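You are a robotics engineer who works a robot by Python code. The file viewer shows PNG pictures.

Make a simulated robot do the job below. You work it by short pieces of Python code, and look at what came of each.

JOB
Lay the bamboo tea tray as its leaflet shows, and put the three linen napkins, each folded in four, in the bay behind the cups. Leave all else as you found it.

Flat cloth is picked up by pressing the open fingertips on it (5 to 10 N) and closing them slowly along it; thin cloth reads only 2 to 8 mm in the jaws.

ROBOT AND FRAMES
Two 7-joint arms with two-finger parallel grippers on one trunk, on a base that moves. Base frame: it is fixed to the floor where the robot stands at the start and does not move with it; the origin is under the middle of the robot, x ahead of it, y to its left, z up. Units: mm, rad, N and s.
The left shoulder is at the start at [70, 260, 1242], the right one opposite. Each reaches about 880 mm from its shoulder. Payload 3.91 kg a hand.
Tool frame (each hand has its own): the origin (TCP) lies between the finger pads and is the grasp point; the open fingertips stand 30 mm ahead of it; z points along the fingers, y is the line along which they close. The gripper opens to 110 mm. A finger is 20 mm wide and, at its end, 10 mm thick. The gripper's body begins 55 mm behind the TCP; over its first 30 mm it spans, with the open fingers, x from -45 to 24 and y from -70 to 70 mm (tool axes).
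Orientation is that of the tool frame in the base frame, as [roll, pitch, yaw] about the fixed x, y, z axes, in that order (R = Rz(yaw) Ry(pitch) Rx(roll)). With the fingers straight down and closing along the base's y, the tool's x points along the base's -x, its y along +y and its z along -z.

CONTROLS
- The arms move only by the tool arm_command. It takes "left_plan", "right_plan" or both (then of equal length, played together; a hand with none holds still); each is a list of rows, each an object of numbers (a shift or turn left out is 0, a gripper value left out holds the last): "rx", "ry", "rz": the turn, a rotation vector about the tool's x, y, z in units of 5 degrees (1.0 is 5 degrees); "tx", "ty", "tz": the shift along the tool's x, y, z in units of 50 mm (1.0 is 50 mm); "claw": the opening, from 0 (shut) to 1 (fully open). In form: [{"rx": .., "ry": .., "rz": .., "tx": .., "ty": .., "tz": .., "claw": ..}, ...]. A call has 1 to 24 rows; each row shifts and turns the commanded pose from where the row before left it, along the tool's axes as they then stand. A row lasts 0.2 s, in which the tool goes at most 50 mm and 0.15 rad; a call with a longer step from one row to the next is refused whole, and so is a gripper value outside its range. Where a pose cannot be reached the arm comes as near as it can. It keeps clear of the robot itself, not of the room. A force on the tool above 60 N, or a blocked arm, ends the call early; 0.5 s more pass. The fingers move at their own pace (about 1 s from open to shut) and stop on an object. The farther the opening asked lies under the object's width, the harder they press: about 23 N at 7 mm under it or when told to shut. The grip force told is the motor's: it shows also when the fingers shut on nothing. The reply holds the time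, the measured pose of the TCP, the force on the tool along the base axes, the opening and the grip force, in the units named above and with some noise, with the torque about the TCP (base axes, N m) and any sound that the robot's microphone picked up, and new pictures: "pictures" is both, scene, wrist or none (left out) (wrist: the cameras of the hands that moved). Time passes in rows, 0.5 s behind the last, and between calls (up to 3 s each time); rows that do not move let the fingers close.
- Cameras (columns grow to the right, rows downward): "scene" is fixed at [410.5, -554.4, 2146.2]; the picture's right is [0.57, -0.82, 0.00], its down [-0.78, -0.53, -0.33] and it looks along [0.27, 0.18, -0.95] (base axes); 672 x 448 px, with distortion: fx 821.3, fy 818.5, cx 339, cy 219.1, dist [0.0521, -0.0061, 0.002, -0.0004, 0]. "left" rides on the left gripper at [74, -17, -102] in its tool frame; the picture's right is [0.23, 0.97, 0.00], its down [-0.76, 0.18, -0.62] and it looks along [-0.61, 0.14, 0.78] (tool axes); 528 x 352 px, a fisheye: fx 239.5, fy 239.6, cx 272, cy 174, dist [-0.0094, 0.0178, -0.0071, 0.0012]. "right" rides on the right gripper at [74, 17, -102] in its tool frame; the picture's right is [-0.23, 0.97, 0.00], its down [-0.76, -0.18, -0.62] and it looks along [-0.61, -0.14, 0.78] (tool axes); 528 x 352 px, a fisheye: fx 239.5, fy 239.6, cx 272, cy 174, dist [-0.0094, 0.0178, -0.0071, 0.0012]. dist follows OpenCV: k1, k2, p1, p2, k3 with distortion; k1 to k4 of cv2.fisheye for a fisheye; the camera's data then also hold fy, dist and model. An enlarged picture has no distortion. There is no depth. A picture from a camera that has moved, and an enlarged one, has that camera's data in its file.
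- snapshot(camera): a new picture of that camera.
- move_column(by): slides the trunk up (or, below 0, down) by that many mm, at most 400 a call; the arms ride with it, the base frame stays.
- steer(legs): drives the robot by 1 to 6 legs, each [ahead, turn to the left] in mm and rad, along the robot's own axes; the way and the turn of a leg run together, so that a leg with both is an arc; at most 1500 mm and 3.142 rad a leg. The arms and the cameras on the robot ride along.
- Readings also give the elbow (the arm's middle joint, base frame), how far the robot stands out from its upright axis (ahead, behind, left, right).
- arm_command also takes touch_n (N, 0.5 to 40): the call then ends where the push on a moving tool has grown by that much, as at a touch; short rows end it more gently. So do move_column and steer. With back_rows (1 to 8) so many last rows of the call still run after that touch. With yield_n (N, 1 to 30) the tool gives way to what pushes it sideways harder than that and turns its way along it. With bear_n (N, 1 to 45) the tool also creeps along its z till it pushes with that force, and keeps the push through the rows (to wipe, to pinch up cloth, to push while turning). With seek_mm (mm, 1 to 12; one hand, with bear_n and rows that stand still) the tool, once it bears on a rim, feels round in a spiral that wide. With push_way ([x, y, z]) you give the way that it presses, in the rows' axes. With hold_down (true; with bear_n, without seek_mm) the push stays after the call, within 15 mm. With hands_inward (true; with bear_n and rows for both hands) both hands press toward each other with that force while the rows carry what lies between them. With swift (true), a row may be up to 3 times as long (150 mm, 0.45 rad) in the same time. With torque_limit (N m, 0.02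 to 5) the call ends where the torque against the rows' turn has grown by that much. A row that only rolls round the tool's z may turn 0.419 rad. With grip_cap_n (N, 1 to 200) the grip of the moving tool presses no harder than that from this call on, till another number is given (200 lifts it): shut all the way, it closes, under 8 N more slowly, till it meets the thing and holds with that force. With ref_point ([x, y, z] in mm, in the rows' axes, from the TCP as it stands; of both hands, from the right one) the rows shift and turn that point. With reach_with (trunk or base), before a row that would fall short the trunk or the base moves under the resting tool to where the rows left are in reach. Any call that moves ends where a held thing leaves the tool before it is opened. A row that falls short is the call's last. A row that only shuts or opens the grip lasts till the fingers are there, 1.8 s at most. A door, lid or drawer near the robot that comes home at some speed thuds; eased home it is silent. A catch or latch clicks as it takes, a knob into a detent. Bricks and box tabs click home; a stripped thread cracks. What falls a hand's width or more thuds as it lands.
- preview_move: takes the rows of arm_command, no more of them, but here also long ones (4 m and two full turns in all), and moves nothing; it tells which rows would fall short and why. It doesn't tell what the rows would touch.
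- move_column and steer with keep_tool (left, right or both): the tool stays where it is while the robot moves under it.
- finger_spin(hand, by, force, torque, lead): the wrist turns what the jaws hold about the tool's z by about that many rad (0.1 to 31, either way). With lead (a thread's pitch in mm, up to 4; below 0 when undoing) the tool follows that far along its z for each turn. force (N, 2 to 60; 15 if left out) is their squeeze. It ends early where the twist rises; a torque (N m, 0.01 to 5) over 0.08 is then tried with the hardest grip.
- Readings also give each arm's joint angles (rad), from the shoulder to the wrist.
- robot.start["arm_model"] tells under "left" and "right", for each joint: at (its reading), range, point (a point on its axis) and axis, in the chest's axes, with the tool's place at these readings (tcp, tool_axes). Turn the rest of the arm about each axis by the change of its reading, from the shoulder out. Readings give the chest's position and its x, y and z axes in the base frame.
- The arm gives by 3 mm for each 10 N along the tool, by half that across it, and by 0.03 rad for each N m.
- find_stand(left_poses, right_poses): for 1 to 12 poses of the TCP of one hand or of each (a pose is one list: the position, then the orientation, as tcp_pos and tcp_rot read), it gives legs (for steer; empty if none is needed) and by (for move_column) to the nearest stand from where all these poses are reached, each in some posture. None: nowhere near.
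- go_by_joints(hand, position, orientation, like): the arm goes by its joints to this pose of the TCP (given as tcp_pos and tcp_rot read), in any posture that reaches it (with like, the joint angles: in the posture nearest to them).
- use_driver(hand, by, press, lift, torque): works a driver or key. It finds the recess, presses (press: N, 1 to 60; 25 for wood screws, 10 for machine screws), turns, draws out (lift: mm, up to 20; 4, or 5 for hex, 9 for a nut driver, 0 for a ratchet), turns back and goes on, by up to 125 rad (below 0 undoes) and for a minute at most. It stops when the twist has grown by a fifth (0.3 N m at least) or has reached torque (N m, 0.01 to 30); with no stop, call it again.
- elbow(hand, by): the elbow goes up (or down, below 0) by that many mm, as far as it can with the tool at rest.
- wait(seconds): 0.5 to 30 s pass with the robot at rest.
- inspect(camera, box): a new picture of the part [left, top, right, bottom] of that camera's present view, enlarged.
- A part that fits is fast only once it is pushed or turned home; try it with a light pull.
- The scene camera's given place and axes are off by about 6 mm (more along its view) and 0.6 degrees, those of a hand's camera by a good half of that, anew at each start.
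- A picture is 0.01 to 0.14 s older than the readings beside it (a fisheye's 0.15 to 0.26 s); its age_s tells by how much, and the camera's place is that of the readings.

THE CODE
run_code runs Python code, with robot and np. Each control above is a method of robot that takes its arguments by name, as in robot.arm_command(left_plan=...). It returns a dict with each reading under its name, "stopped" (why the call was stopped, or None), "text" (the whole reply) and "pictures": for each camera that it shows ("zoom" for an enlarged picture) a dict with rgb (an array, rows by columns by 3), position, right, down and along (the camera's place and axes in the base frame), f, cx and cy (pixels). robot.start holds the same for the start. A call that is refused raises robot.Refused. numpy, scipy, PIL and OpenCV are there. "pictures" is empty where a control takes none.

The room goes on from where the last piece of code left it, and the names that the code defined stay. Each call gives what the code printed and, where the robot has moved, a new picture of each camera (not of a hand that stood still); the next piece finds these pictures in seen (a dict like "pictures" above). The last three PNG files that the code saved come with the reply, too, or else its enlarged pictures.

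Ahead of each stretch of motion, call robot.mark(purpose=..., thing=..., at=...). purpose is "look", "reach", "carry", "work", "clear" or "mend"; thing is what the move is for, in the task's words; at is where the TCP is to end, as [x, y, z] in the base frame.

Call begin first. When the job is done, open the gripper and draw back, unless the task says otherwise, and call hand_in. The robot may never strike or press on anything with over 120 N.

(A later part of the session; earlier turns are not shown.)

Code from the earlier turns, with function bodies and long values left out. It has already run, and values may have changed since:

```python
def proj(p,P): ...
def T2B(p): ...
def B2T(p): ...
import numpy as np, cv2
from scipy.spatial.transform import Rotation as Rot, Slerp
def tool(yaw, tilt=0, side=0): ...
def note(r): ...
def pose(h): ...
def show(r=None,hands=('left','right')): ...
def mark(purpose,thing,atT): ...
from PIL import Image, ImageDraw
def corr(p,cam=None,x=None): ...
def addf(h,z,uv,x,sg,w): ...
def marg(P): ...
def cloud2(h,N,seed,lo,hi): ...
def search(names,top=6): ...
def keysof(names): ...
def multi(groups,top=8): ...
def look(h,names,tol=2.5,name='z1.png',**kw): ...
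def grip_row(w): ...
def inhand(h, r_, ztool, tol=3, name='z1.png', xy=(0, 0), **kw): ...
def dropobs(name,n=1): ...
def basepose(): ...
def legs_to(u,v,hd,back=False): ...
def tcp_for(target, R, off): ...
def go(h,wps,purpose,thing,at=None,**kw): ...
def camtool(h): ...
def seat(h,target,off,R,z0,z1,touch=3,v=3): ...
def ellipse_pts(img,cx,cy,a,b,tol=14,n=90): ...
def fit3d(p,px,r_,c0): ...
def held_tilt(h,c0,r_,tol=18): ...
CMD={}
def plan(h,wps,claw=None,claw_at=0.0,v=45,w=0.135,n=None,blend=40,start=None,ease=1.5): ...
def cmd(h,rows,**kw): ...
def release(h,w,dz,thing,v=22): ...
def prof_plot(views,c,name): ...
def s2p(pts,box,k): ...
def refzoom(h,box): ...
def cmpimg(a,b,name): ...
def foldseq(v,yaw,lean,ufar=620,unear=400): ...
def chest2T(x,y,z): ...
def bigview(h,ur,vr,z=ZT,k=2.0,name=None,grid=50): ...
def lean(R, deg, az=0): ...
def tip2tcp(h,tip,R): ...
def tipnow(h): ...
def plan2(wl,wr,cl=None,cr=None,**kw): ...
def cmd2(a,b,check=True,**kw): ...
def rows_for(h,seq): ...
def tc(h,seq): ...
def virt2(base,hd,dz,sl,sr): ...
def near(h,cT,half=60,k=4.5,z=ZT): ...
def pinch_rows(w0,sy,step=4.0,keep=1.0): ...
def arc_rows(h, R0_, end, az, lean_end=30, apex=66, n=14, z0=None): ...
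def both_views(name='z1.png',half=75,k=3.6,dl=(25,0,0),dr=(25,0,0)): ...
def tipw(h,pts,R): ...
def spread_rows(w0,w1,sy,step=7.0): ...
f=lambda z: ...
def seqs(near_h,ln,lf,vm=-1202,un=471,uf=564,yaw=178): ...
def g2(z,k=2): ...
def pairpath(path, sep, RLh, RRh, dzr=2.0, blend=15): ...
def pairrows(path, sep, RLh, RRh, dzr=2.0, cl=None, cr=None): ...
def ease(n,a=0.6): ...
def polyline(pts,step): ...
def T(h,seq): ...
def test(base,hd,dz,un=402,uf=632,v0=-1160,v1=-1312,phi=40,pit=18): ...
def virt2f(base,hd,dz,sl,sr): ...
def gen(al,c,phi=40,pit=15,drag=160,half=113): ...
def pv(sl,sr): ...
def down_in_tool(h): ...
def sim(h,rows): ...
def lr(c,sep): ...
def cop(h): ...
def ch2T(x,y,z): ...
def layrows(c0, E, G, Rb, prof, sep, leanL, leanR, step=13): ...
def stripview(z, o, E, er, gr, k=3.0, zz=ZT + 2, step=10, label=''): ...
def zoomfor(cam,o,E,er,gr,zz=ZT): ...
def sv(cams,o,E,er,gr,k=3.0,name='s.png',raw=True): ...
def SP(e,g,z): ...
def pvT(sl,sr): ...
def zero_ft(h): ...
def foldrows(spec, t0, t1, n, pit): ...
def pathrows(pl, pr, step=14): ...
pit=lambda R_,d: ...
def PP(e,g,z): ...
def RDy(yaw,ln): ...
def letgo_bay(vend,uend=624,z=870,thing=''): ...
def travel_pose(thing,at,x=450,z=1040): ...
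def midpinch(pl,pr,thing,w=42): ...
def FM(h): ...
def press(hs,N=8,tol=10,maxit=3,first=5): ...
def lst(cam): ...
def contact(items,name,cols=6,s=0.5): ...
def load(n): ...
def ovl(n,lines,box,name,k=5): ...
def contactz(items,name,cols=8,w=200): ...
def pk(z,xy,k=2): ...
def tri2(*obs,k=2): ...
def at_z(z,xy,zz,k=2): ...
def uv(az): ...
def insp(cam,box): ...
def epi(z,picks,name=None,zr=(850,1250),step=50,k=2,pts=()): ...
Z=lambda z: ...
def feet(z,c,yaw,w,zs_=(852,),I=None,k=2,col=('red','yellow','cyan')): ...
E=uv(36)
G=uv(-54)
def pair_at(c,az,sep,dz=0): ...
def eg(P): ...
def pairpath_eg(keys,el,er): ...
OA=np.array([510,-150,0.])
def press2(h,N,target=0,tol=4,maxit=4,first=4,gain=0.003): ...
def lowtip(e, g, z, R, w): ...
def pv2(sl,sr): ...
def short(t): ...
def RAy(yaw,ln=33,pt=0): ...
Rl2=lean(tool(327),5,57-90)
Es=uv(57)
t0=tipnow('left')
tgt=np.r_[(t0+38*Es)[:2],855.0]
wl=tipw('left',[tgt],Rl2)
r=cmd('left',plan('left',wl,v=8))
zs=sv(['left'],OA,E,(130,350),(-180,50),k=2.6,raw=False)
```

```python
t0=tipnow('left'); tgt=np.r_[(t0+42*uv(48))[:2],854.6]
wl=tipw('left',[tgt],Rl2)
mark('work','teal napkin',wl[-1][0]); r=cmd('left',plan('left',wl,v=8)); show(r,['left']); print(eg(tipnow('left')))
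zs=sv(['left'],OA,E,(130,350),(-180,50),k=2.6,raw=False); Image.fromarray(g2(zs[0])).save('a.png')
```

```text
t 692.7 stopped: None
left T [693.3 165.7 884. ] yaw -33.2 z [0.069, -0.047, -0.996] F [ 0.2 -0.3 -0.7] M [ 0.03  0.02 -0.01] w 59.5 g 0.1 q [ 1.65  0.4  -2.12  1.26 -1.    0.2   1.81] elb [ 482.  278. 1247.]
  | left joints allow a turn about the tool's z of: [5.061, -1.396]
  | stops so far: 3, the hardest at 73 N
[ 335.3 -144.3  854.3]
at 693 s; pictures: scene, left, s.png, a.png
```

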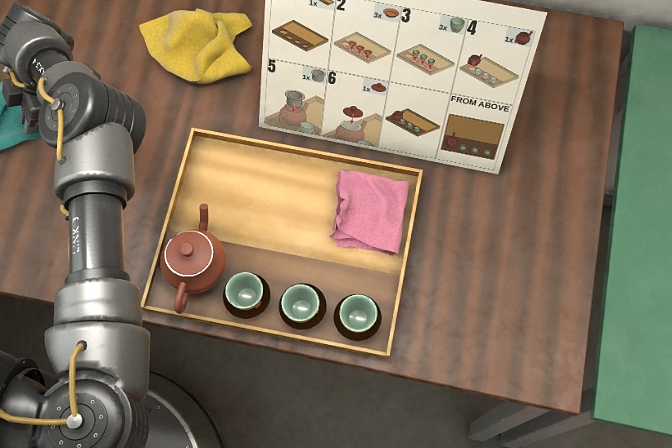

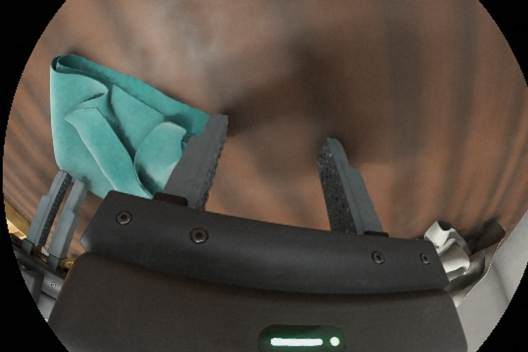

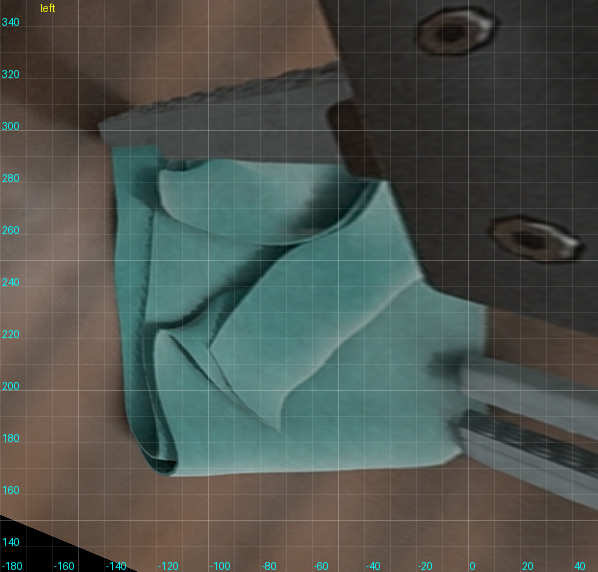

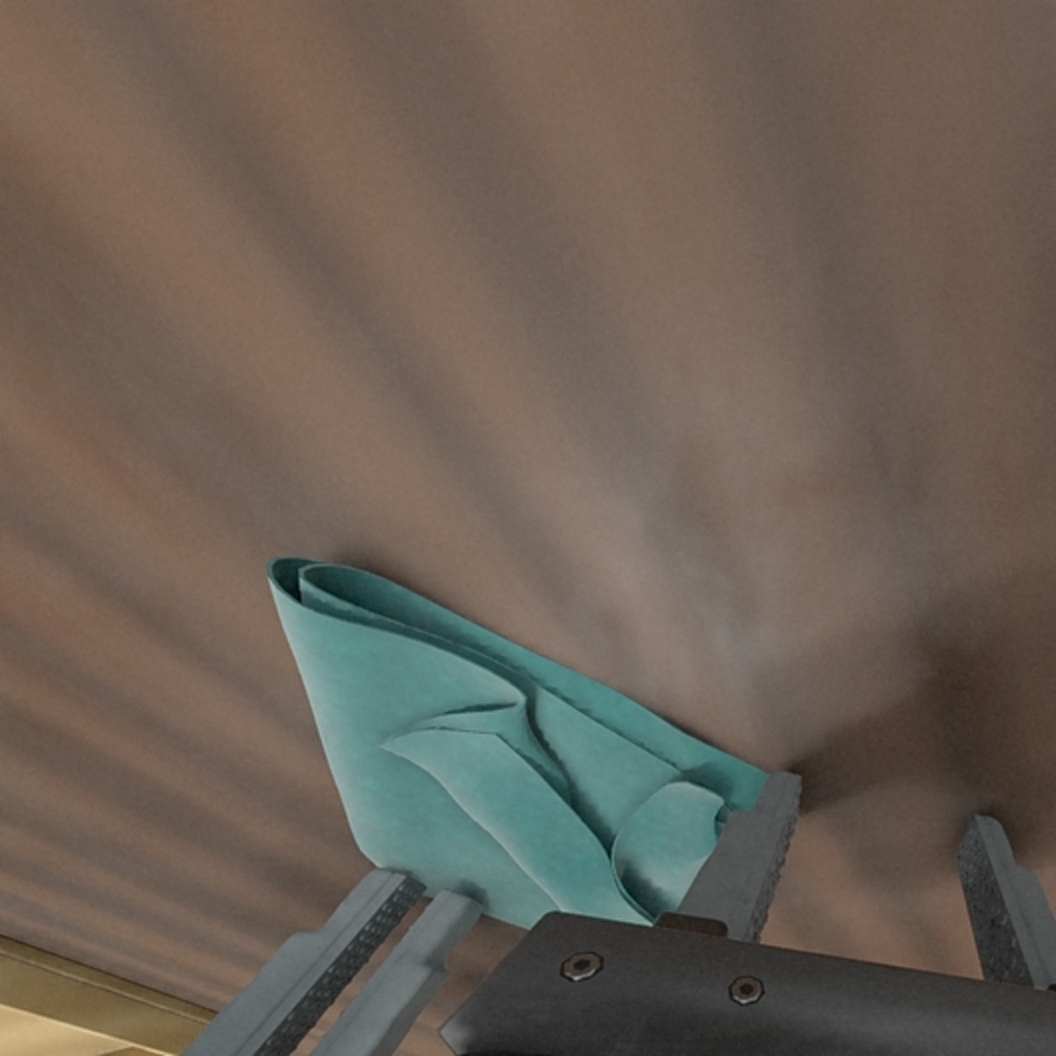

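```python
c=SP(272,-85,860)
def zbox(cam,P,half):
    p=robot.snapshot(camera=cam)['pictures'][cam]; p=dict(p,cam=cam); q=proj(corr(p),T2B(np.array(P,float)))[0]
    H,W=p['rgb'].shape[:2]
    x0=int(np.clip(q[0]-half,0,W-2*half)); y0=int(np.clip(q[1]-half,0,H-2*half))
    return insp(cam,[x0,y0,x0+2*half,y0+2*half])
z1=zbox('left',c,48); z2=zbox('right',c,48)
Image.fromarray(g2(z1)).save('a.png'); Image.fromarray(g2(z2)).save('b.png')
```

```text
at 693 s; pictures: a.png, b.png
```

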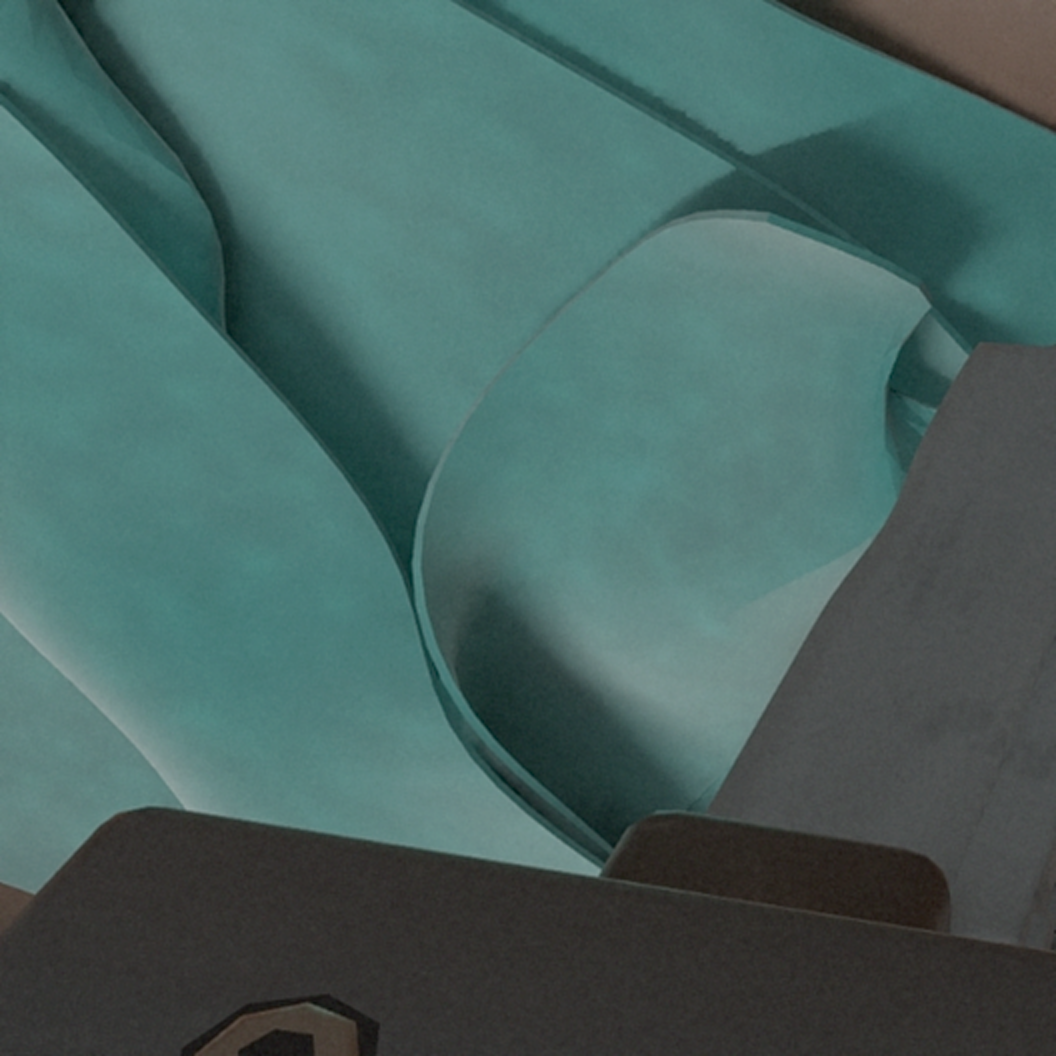

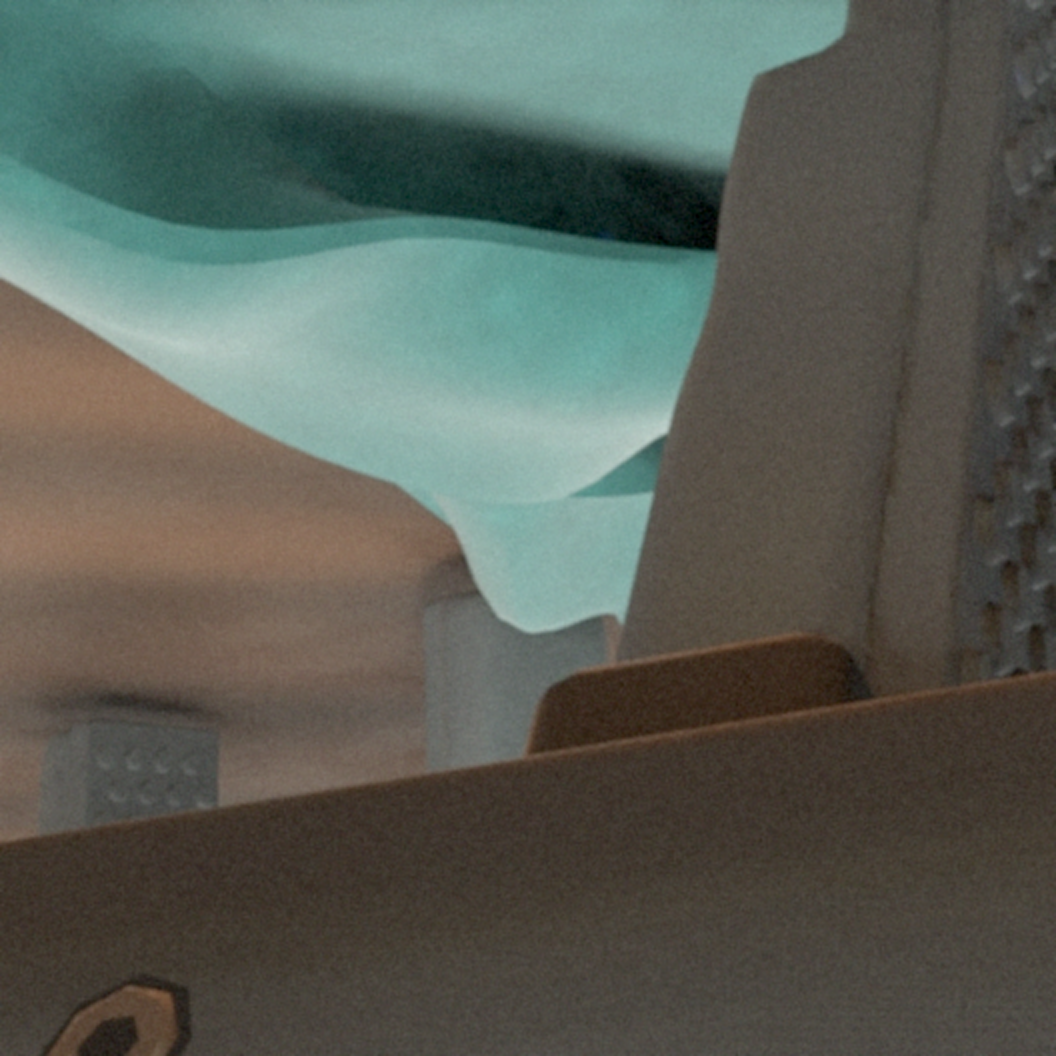

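```python
off=35*Es
t0=tipnow('left')
p1=SP(243,-101,0)+off; p2=SP(326,-88,0)+off
wl=[(tip2tcp('left',t0+[4,4,32],Rl2),Rl2,14),(tip2tcp('left',p1+Z(886),Rl2),Rl2,14),(tip2tcp('left',p1+Z(855.5),Rl2),Rl2)]
mark('mend','teal napkin',wl[-1][0]); r=cmd('left',plan('left',wl,v=20)); show(r,['left']); print(eg(tipnow('left')-off))
zs=sv(['left'],OA,E,(130,350),(-180,50),k=2.6,raw=False); Image.fromarray(g2(zs[0])).save('a.png')
```

```text
t 694.7 stopped: None
left T [662.8 105.5 885.7] yaw -33.1 z [0.072, -0.047, -0.996] F [ 0.2 -0.2 -0.5] M [ 0.01  0.02 -0.01] w 59.5 g 0.0 q [ 1.65  0.37 -2.06  1.45 -1.04  0.09  2.  ] elb [ 488.  266. 1249.]
  | left joints allow a turn about the tool's z of: [5.236, -1.047]
  | stops so far: 3, the hardest at 73 N
[ 242.6 -101.   856. ]
at 695 s; pictures: scene, left, s.png, a.png
```

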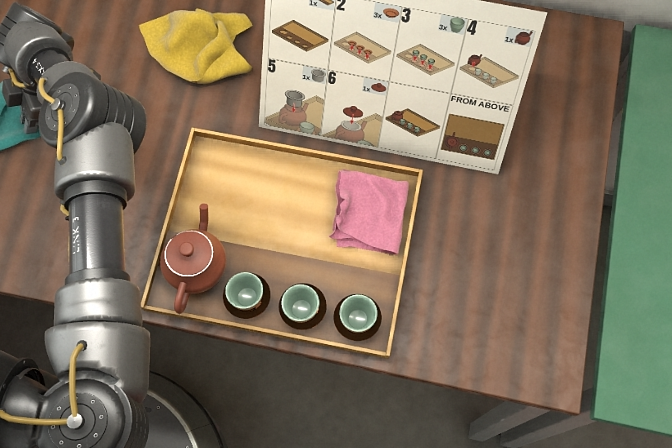

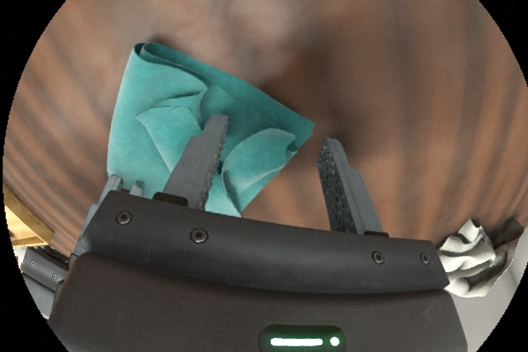

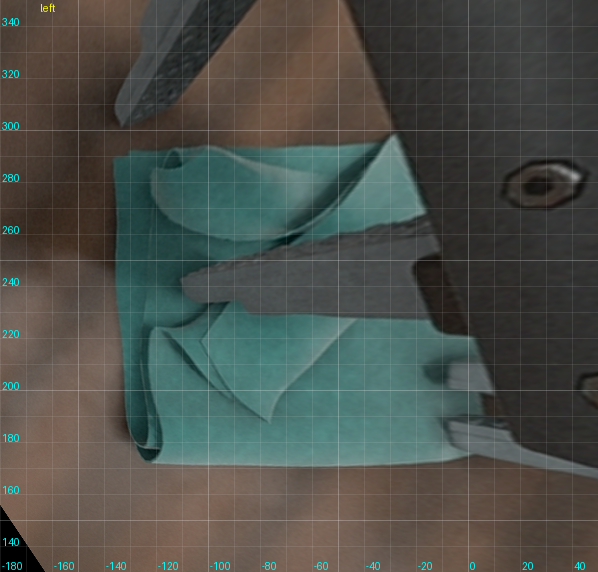

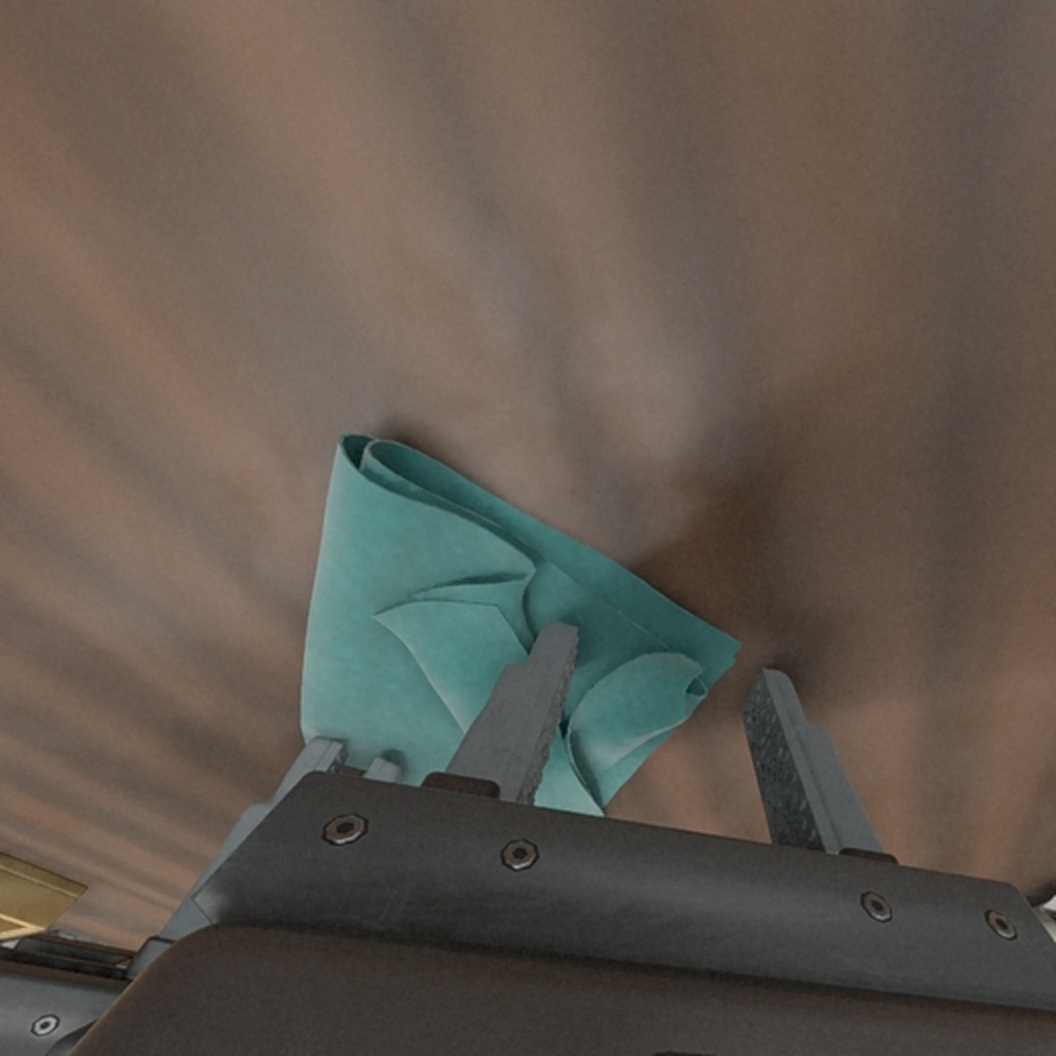

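```python
pm=SP(280,-93,0)+off; p2=SP(328,-92,0)+off
wl=[(tip2tcp('left',pm+Z(855.2),Rl2),Rl2,10),(tip2tcp('left',p2+Z(855),Rl2),Rl2)]
mark('mend','teal napkin',wl[-1][0]); r=cmd('left',plan('left',wl,v=9)); show(r,['left']); print(eg(tipnow('left')-off))
zs=sv(['left'],OA,E,(130,350),(-180,50),k=2.6,raw=False); Image.fromarray(g2(zs[0])).save('a.png')
```

```text
t 697.4 stopped: None
left T [737.5 149.3 885. ] yaw -33.1 z [0.071, -0.048, -0.996] F [ 0.1 -0.3 -0.8] M [0.01 0.01 0.  ] w 59.5 g 0.0 q [ 1.61  0.26 -2.14  0.97 -1.02  0.33  1.71] elb [ 501.  227. 1234.]
  | left joints allow a turn about the tool's z of: [4.887, -1.745]
  | stops so far: 3, the hardest at 73 N
[328.7 -92.4 855.3]
at 697 s; pictures: scene, left, s.png, a.png
```

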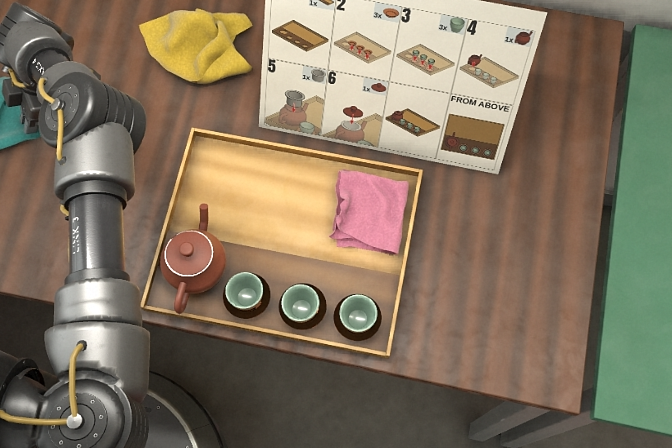

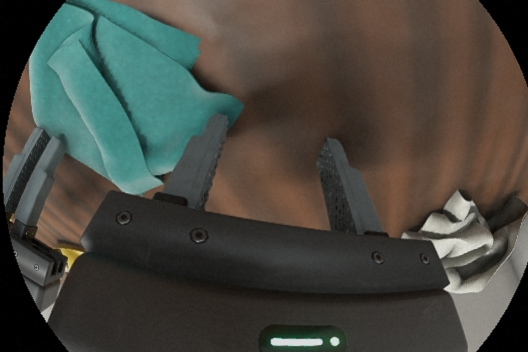

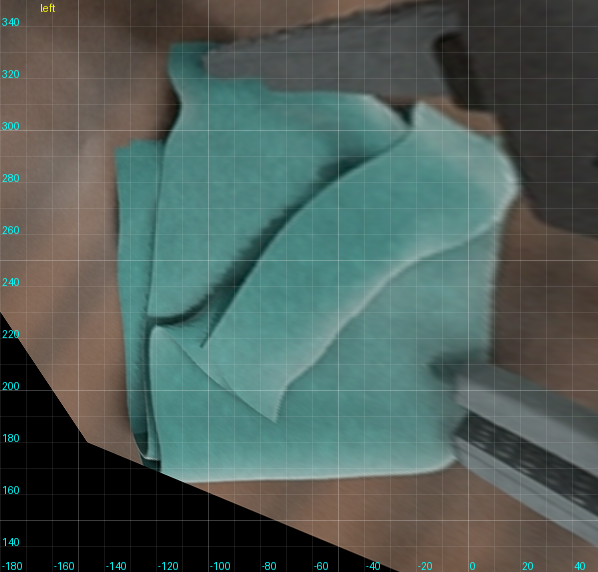

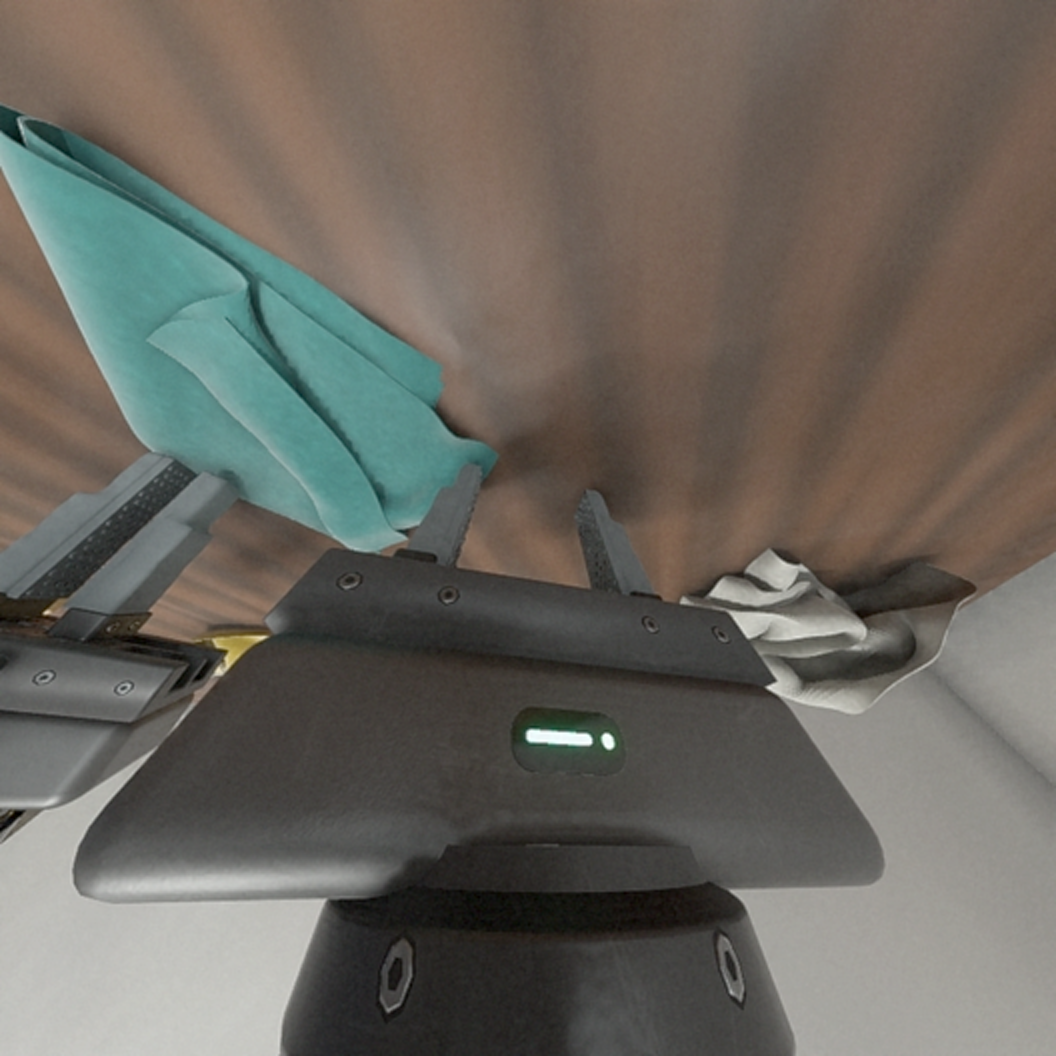

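```python
t0=tipnow('left')
for yaw in (300,285,270):
    R=lean(tool(yaw),4,-40)
    wl=[(tip2tcp('left',t0+[3,3,30],Rl2),Rl2,18),(tip2tcp('left',SP(222,-98,895),R),R)]
    rows=plan('left',wl,v=25,claw=26)
    rows2=plan('left',wl+[(tip2tcp('left',SP(215,-88,856),R),R)],v=25,claw=26)
    print(yaw,len(rows),short(robot.preview_move(left_plan=rows2)['text']) if False else robot.preview_move(left_plan=rows2)['text'][:300])
```

```text
300 9 every row is in reach
285 9 every row is in reach
270 10 every row is in reach
at 697 s; pictures: scene
```

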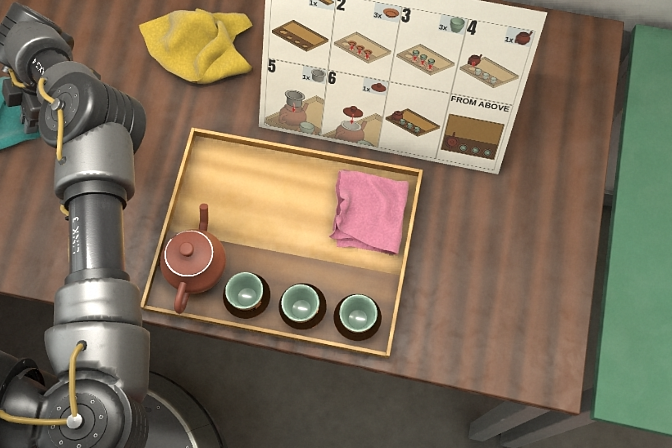

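```python
Rl3=lean(tool(300),3,-60)
wl=[(tip2tcp('left',t0+[3,3,30],Rl2),Rl2,18),(tip2tcp('left',SP(232,-96,897),Rl3),Rl3)]
mark('mend','teal napkin',wl[-1][0]); r=cmd('left',plan('left',wl,v=25,claw=50)); show(r,['left']); print(eg(tipnow('left')))
zs=sv(['left','right'],OA,E,(130,350),(-180,50),k=2.6,raw=False); Image.fromarray(g2(zs[0])).save('a.png'); Image.fromarray(g2(zs[1])).save('b.png')
```

```text
t 699.4 stopped: None
left T [638.8  65.7 927.1] yaw -59.9 z [0.031, -0.047, -0.998] F [ 0.3 -0.  -0.7] M [-0.    0.04 -0.01] w 50.5 g 0.1 q [ 1.76  0.31 -2.11  1.58 -1.04  0.17  1.7 ] elb [ 492.  244. 1293.]
  | left joints allow a turn about the tool's z of: [4.887, -1.396]
  | stops so far: 3, the hardest at 73 N
[231.5 -96.1 897.3]
at 699 s; pictures: scene, left, s.png, a.png, b.png
```

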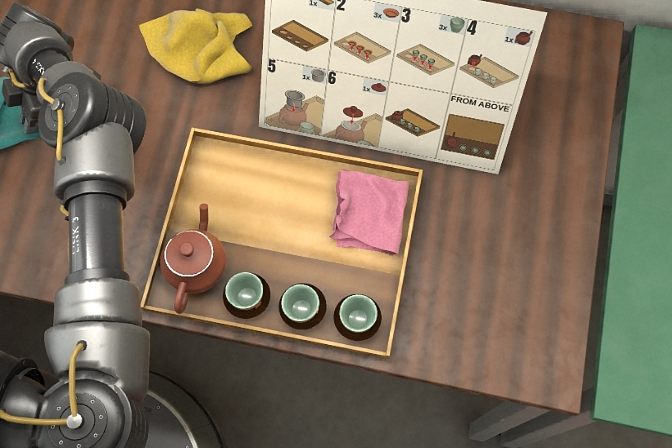

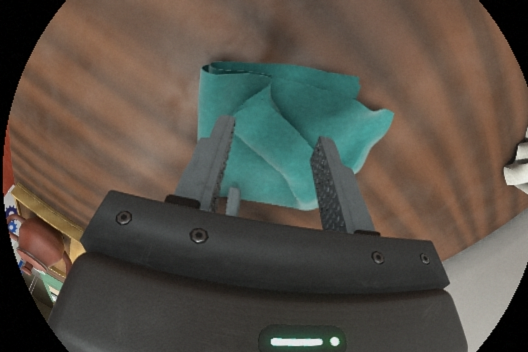

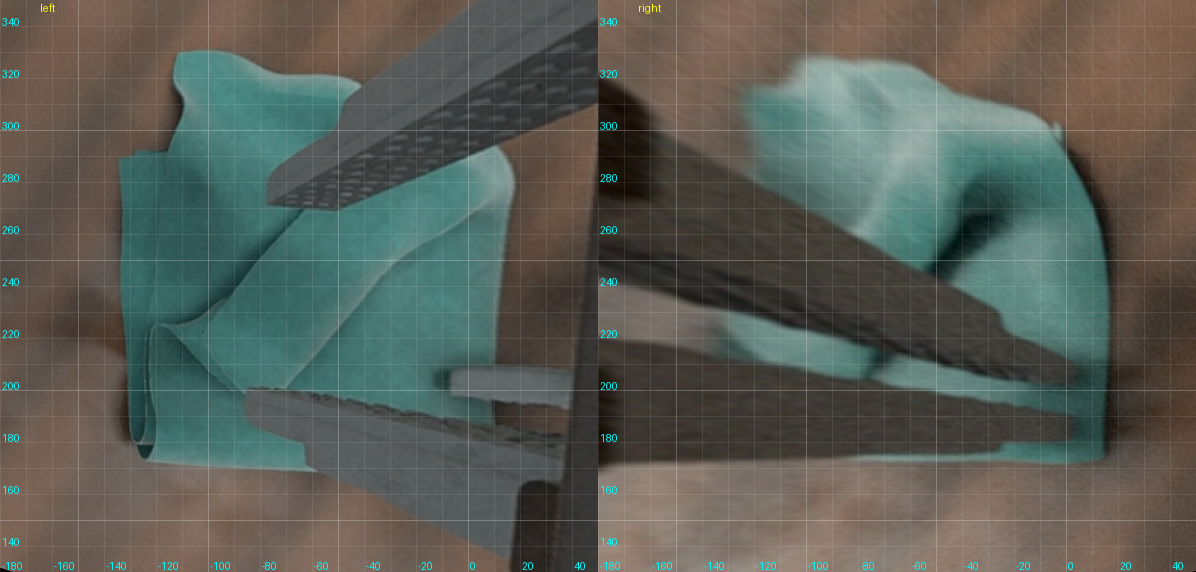

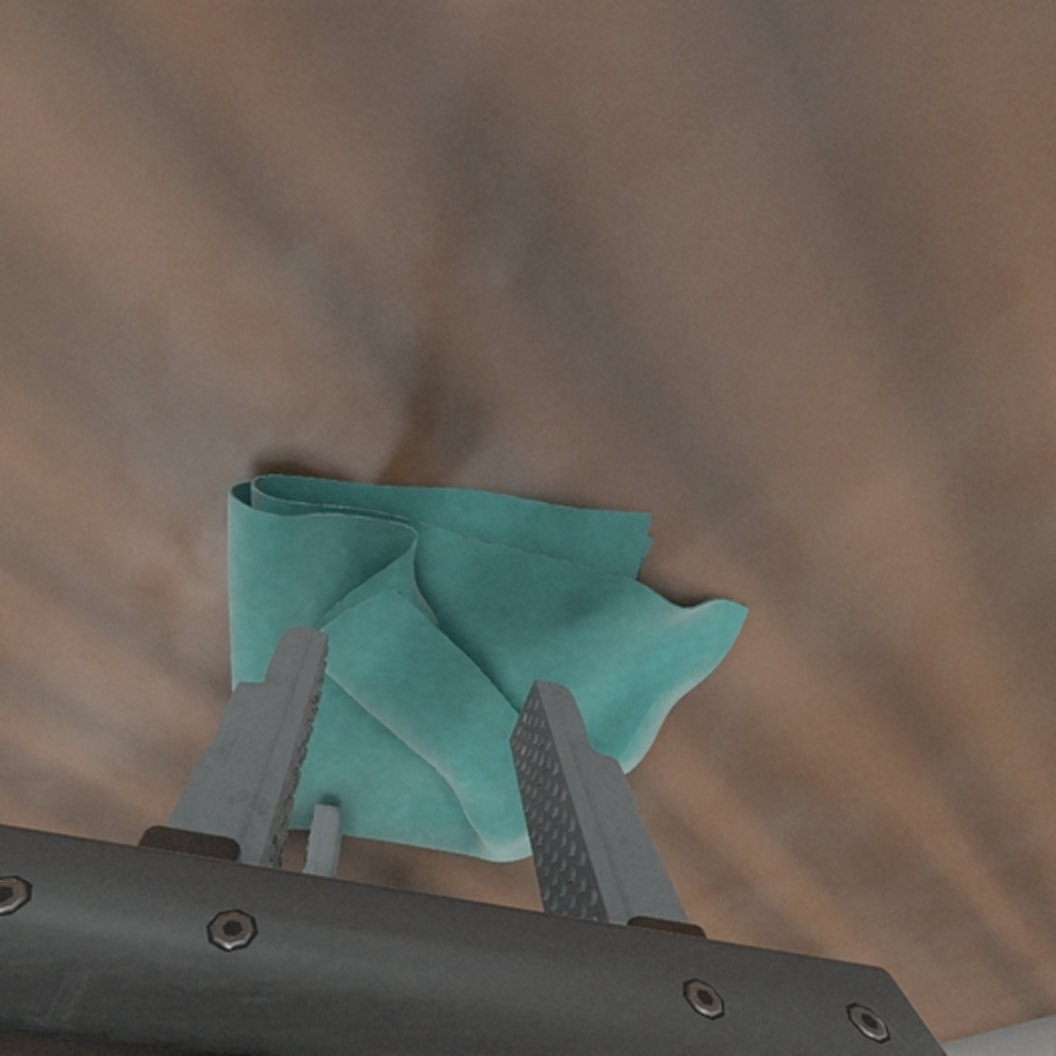

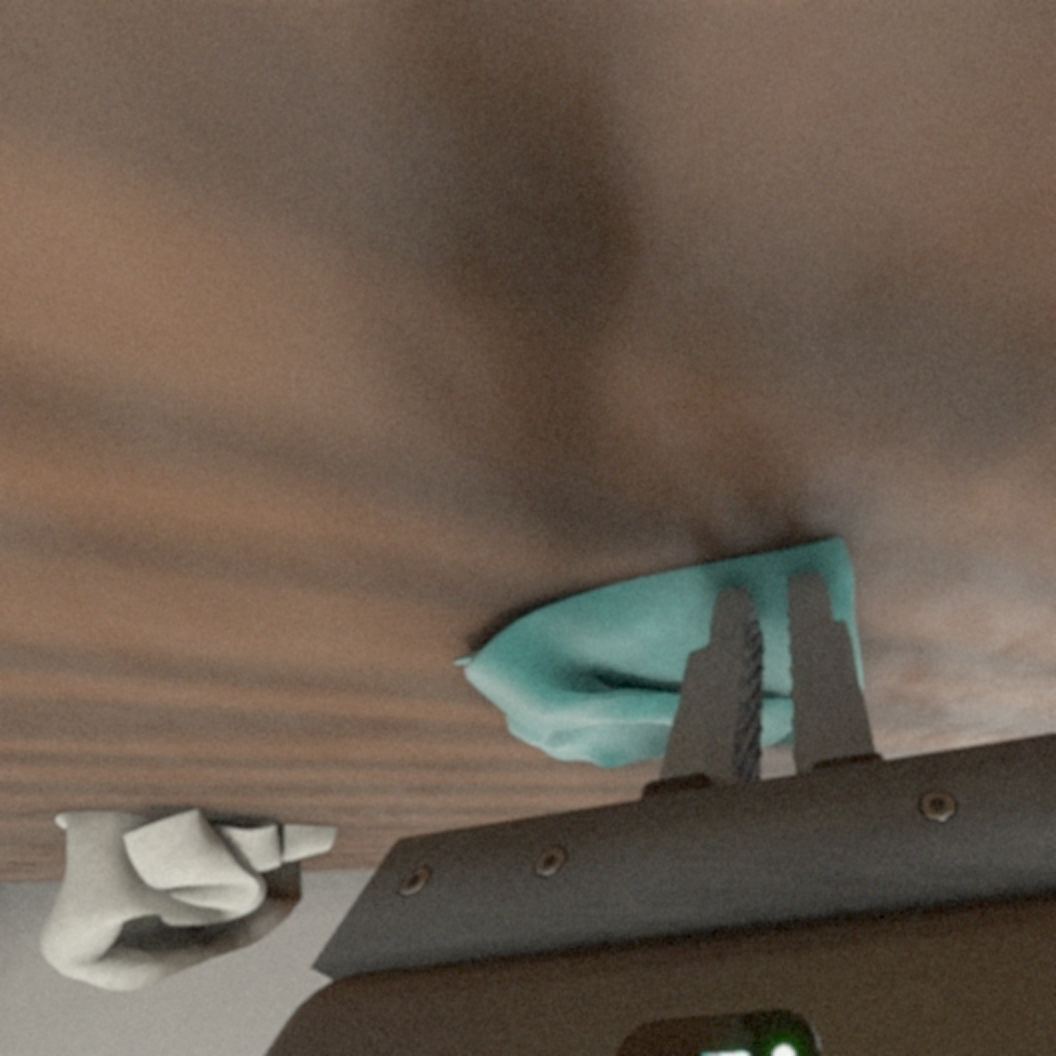

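```python
Rl4=lean(tool(300),1.0,210)
cD=SP(233,-109,0)
z=zs[0]; I=feet(z,cD,300,50,zs_=(853,862)); I.save('a.png')
wl=[(tip2tcp('left',cD+Z(880),Rl4),Rl4,10),(tip2tcp('left',cD+Z(858),Rl4),Rl4)]
rows=plan('left',wl,v=12); print(robot.preview_move(left_plan=rows)['text'],len(rows))
```

```text
every row is in reach 6
at 699 s; pictures: scene, a.png
```

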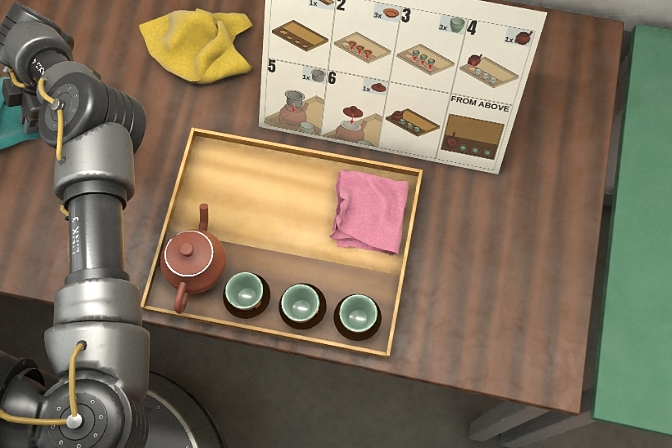

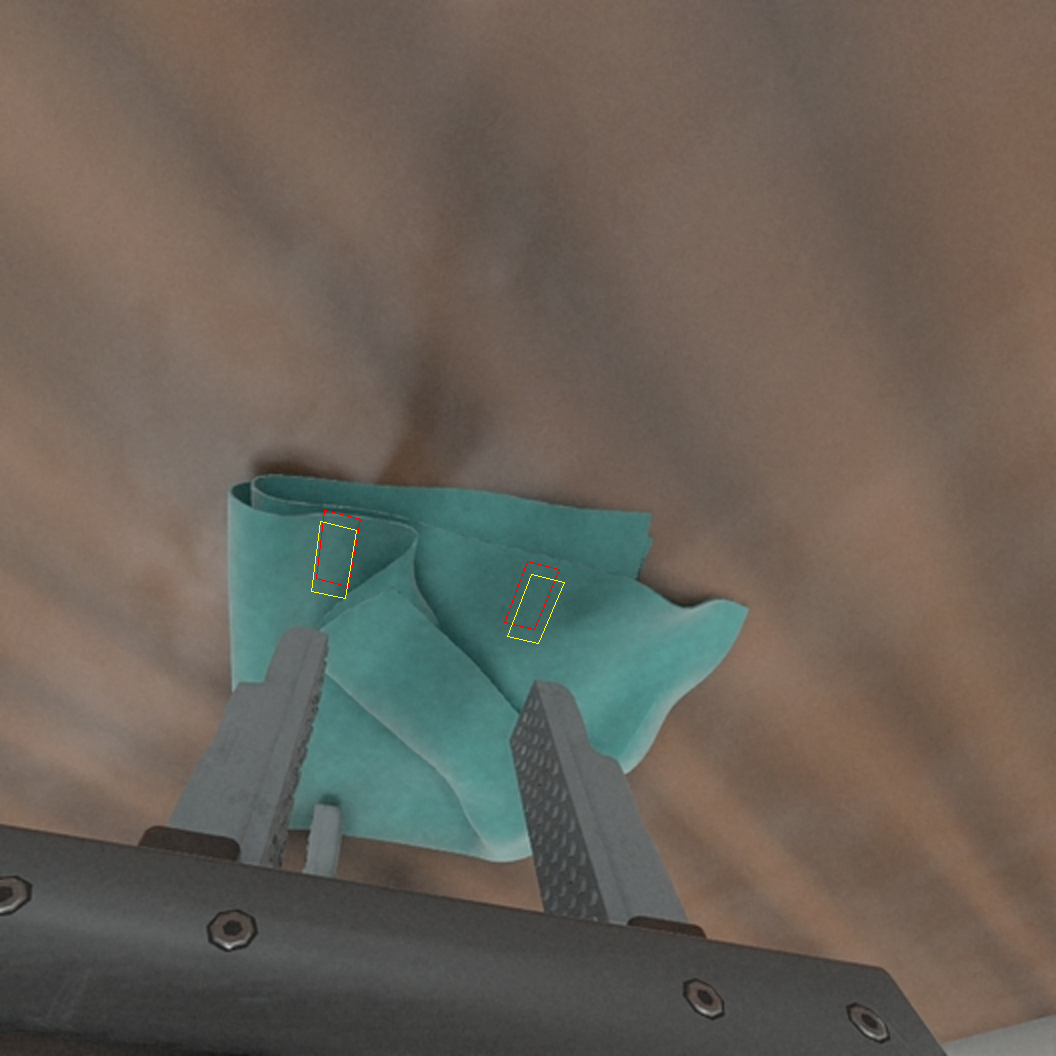

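```python
mark('mend','teal napkin',wl[-1][0]); r=cmd('left',rows); zero_ft('left')
r=press2('left',3,target=0,tol=10,maxit=2,first=4,gain=0.004); show(r,['left']); print(eg(tipnow('left')))
zs=sv(['left'],OA,E,(130,350),(-180,50),k=2.6,raw=False); Image.fromarray(g2(zs[0])).save('a.png')
```

```text
-3.2 3.2 | 
t 702.0 stopped: None
left T [634.3  76.1 883.6] yaw -59.9 z [-0.015, -0.009, -1.0] F [0.4 0.1 2.6] M [0.02 0.04 0.  ] w 50.3 g 0.0 q [ 1.68  0.28 -2.14  1.5  -1.03  0.16  1.66] elb [ 499.  234. 1262.]
  | left joints allow a turn about the tool's z of: [4.887, -1.396]
  | stops so far: 3, the hardest at 73 N
[ 233.5 -109.   853.8]
at 702 s; pictures: scene, left, s.png, a.png
```

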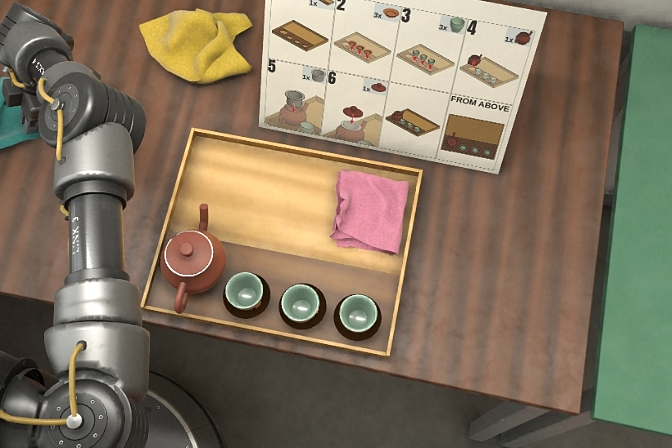

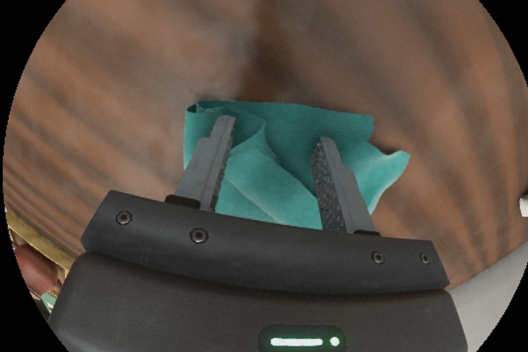

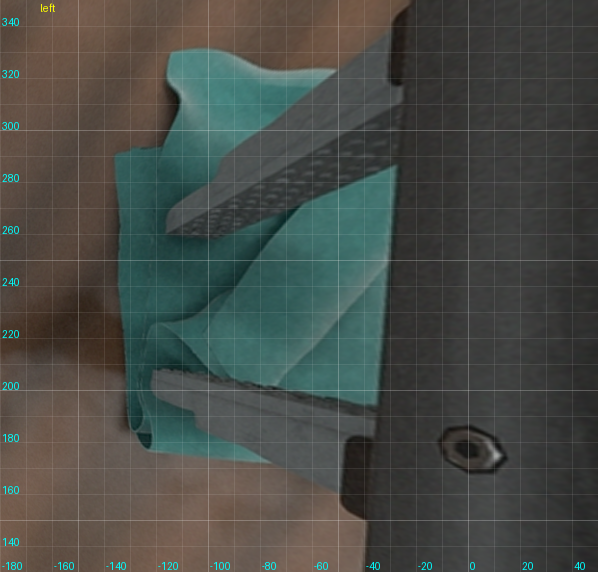

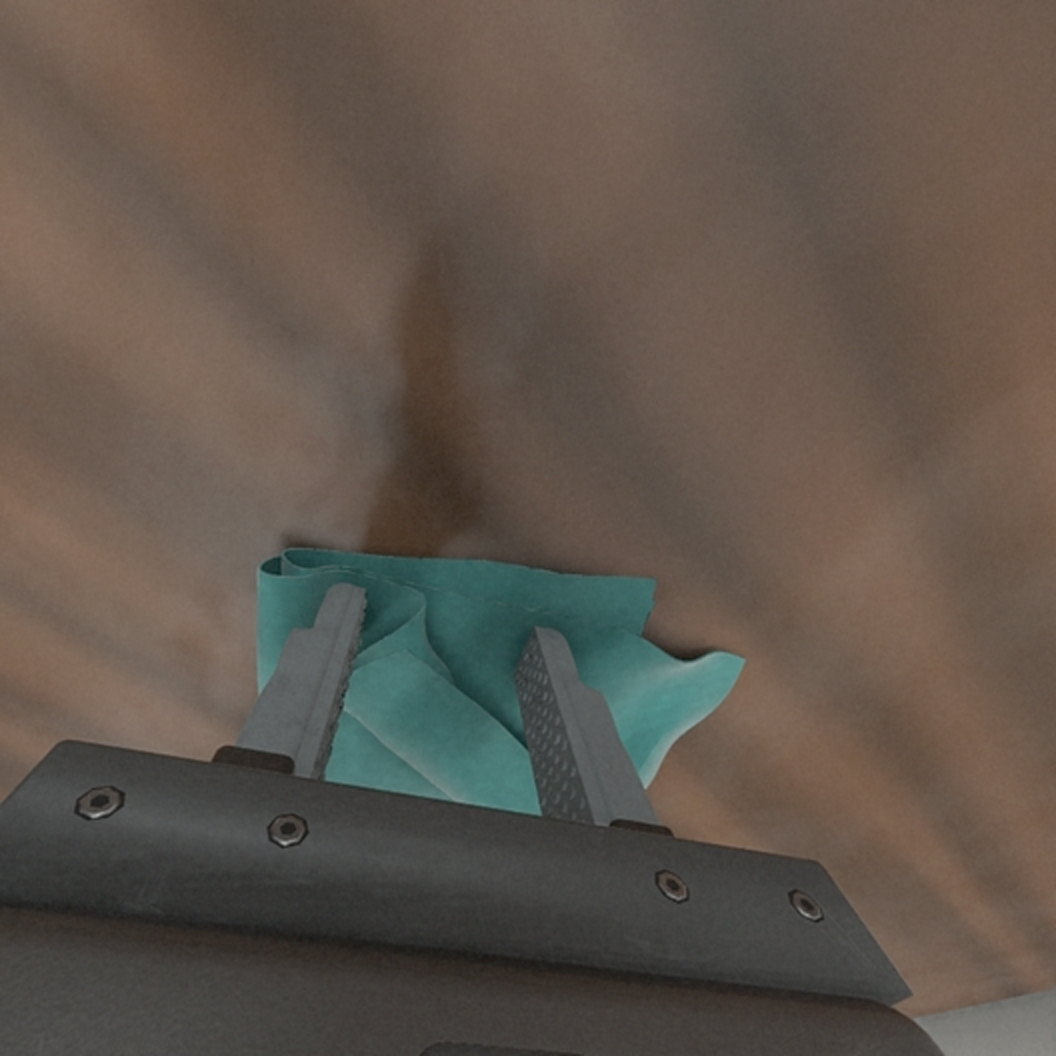

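```python
def dragrows(h,d,dyaw,n):
    t=tipnow(h); R=pose(h)[1]; seq=[]
    for s in np.linspace(0,1,n+1)[1:]:
        seq.append((t+d*s,Rot.from_rotvec([0,0,np.radians(dyaw*s)]).as_matrix()@R))
    return rows_for(h,seq)
d=-13*E-3.5*G
mark('mend','teal napkin',B2T(pose('left')[0])+2*d)
r=note(robot.arm_command(left_plan=dragrows('left',d,3.5,4),bear_n=2.5)); CMD.pop('left',None); show(r,['left']); print(eg(tipnow('left')))
zs=sv(['left'],OA,E,(130,350),(-180,50),k=2.6,raw=False); Image.fromarray(g2(zs[0])).save('a.png')
```

```text
t 703.3 stopped: None
left T [621.9  71.2 883.5] yaw -56.5 z [-0.009, -0.012, -1.0] F [1.6 0.4 3.5] M [-0.02  0.06  0.  ] w 50.3 g 0.1 q [ 1.68  0.3  -2.12  1.56 -1.05  0.12  1.76] elb [ 497.  239. 1261.]
  | left joints allow a turn about the tool's z of: [4.887, -1.396]
  | stops so far: 3, the hardest at 73 N
[ 220.7 -112.1  853.7]
at 703 s; pictures: scene, left, s.png, a.png
```

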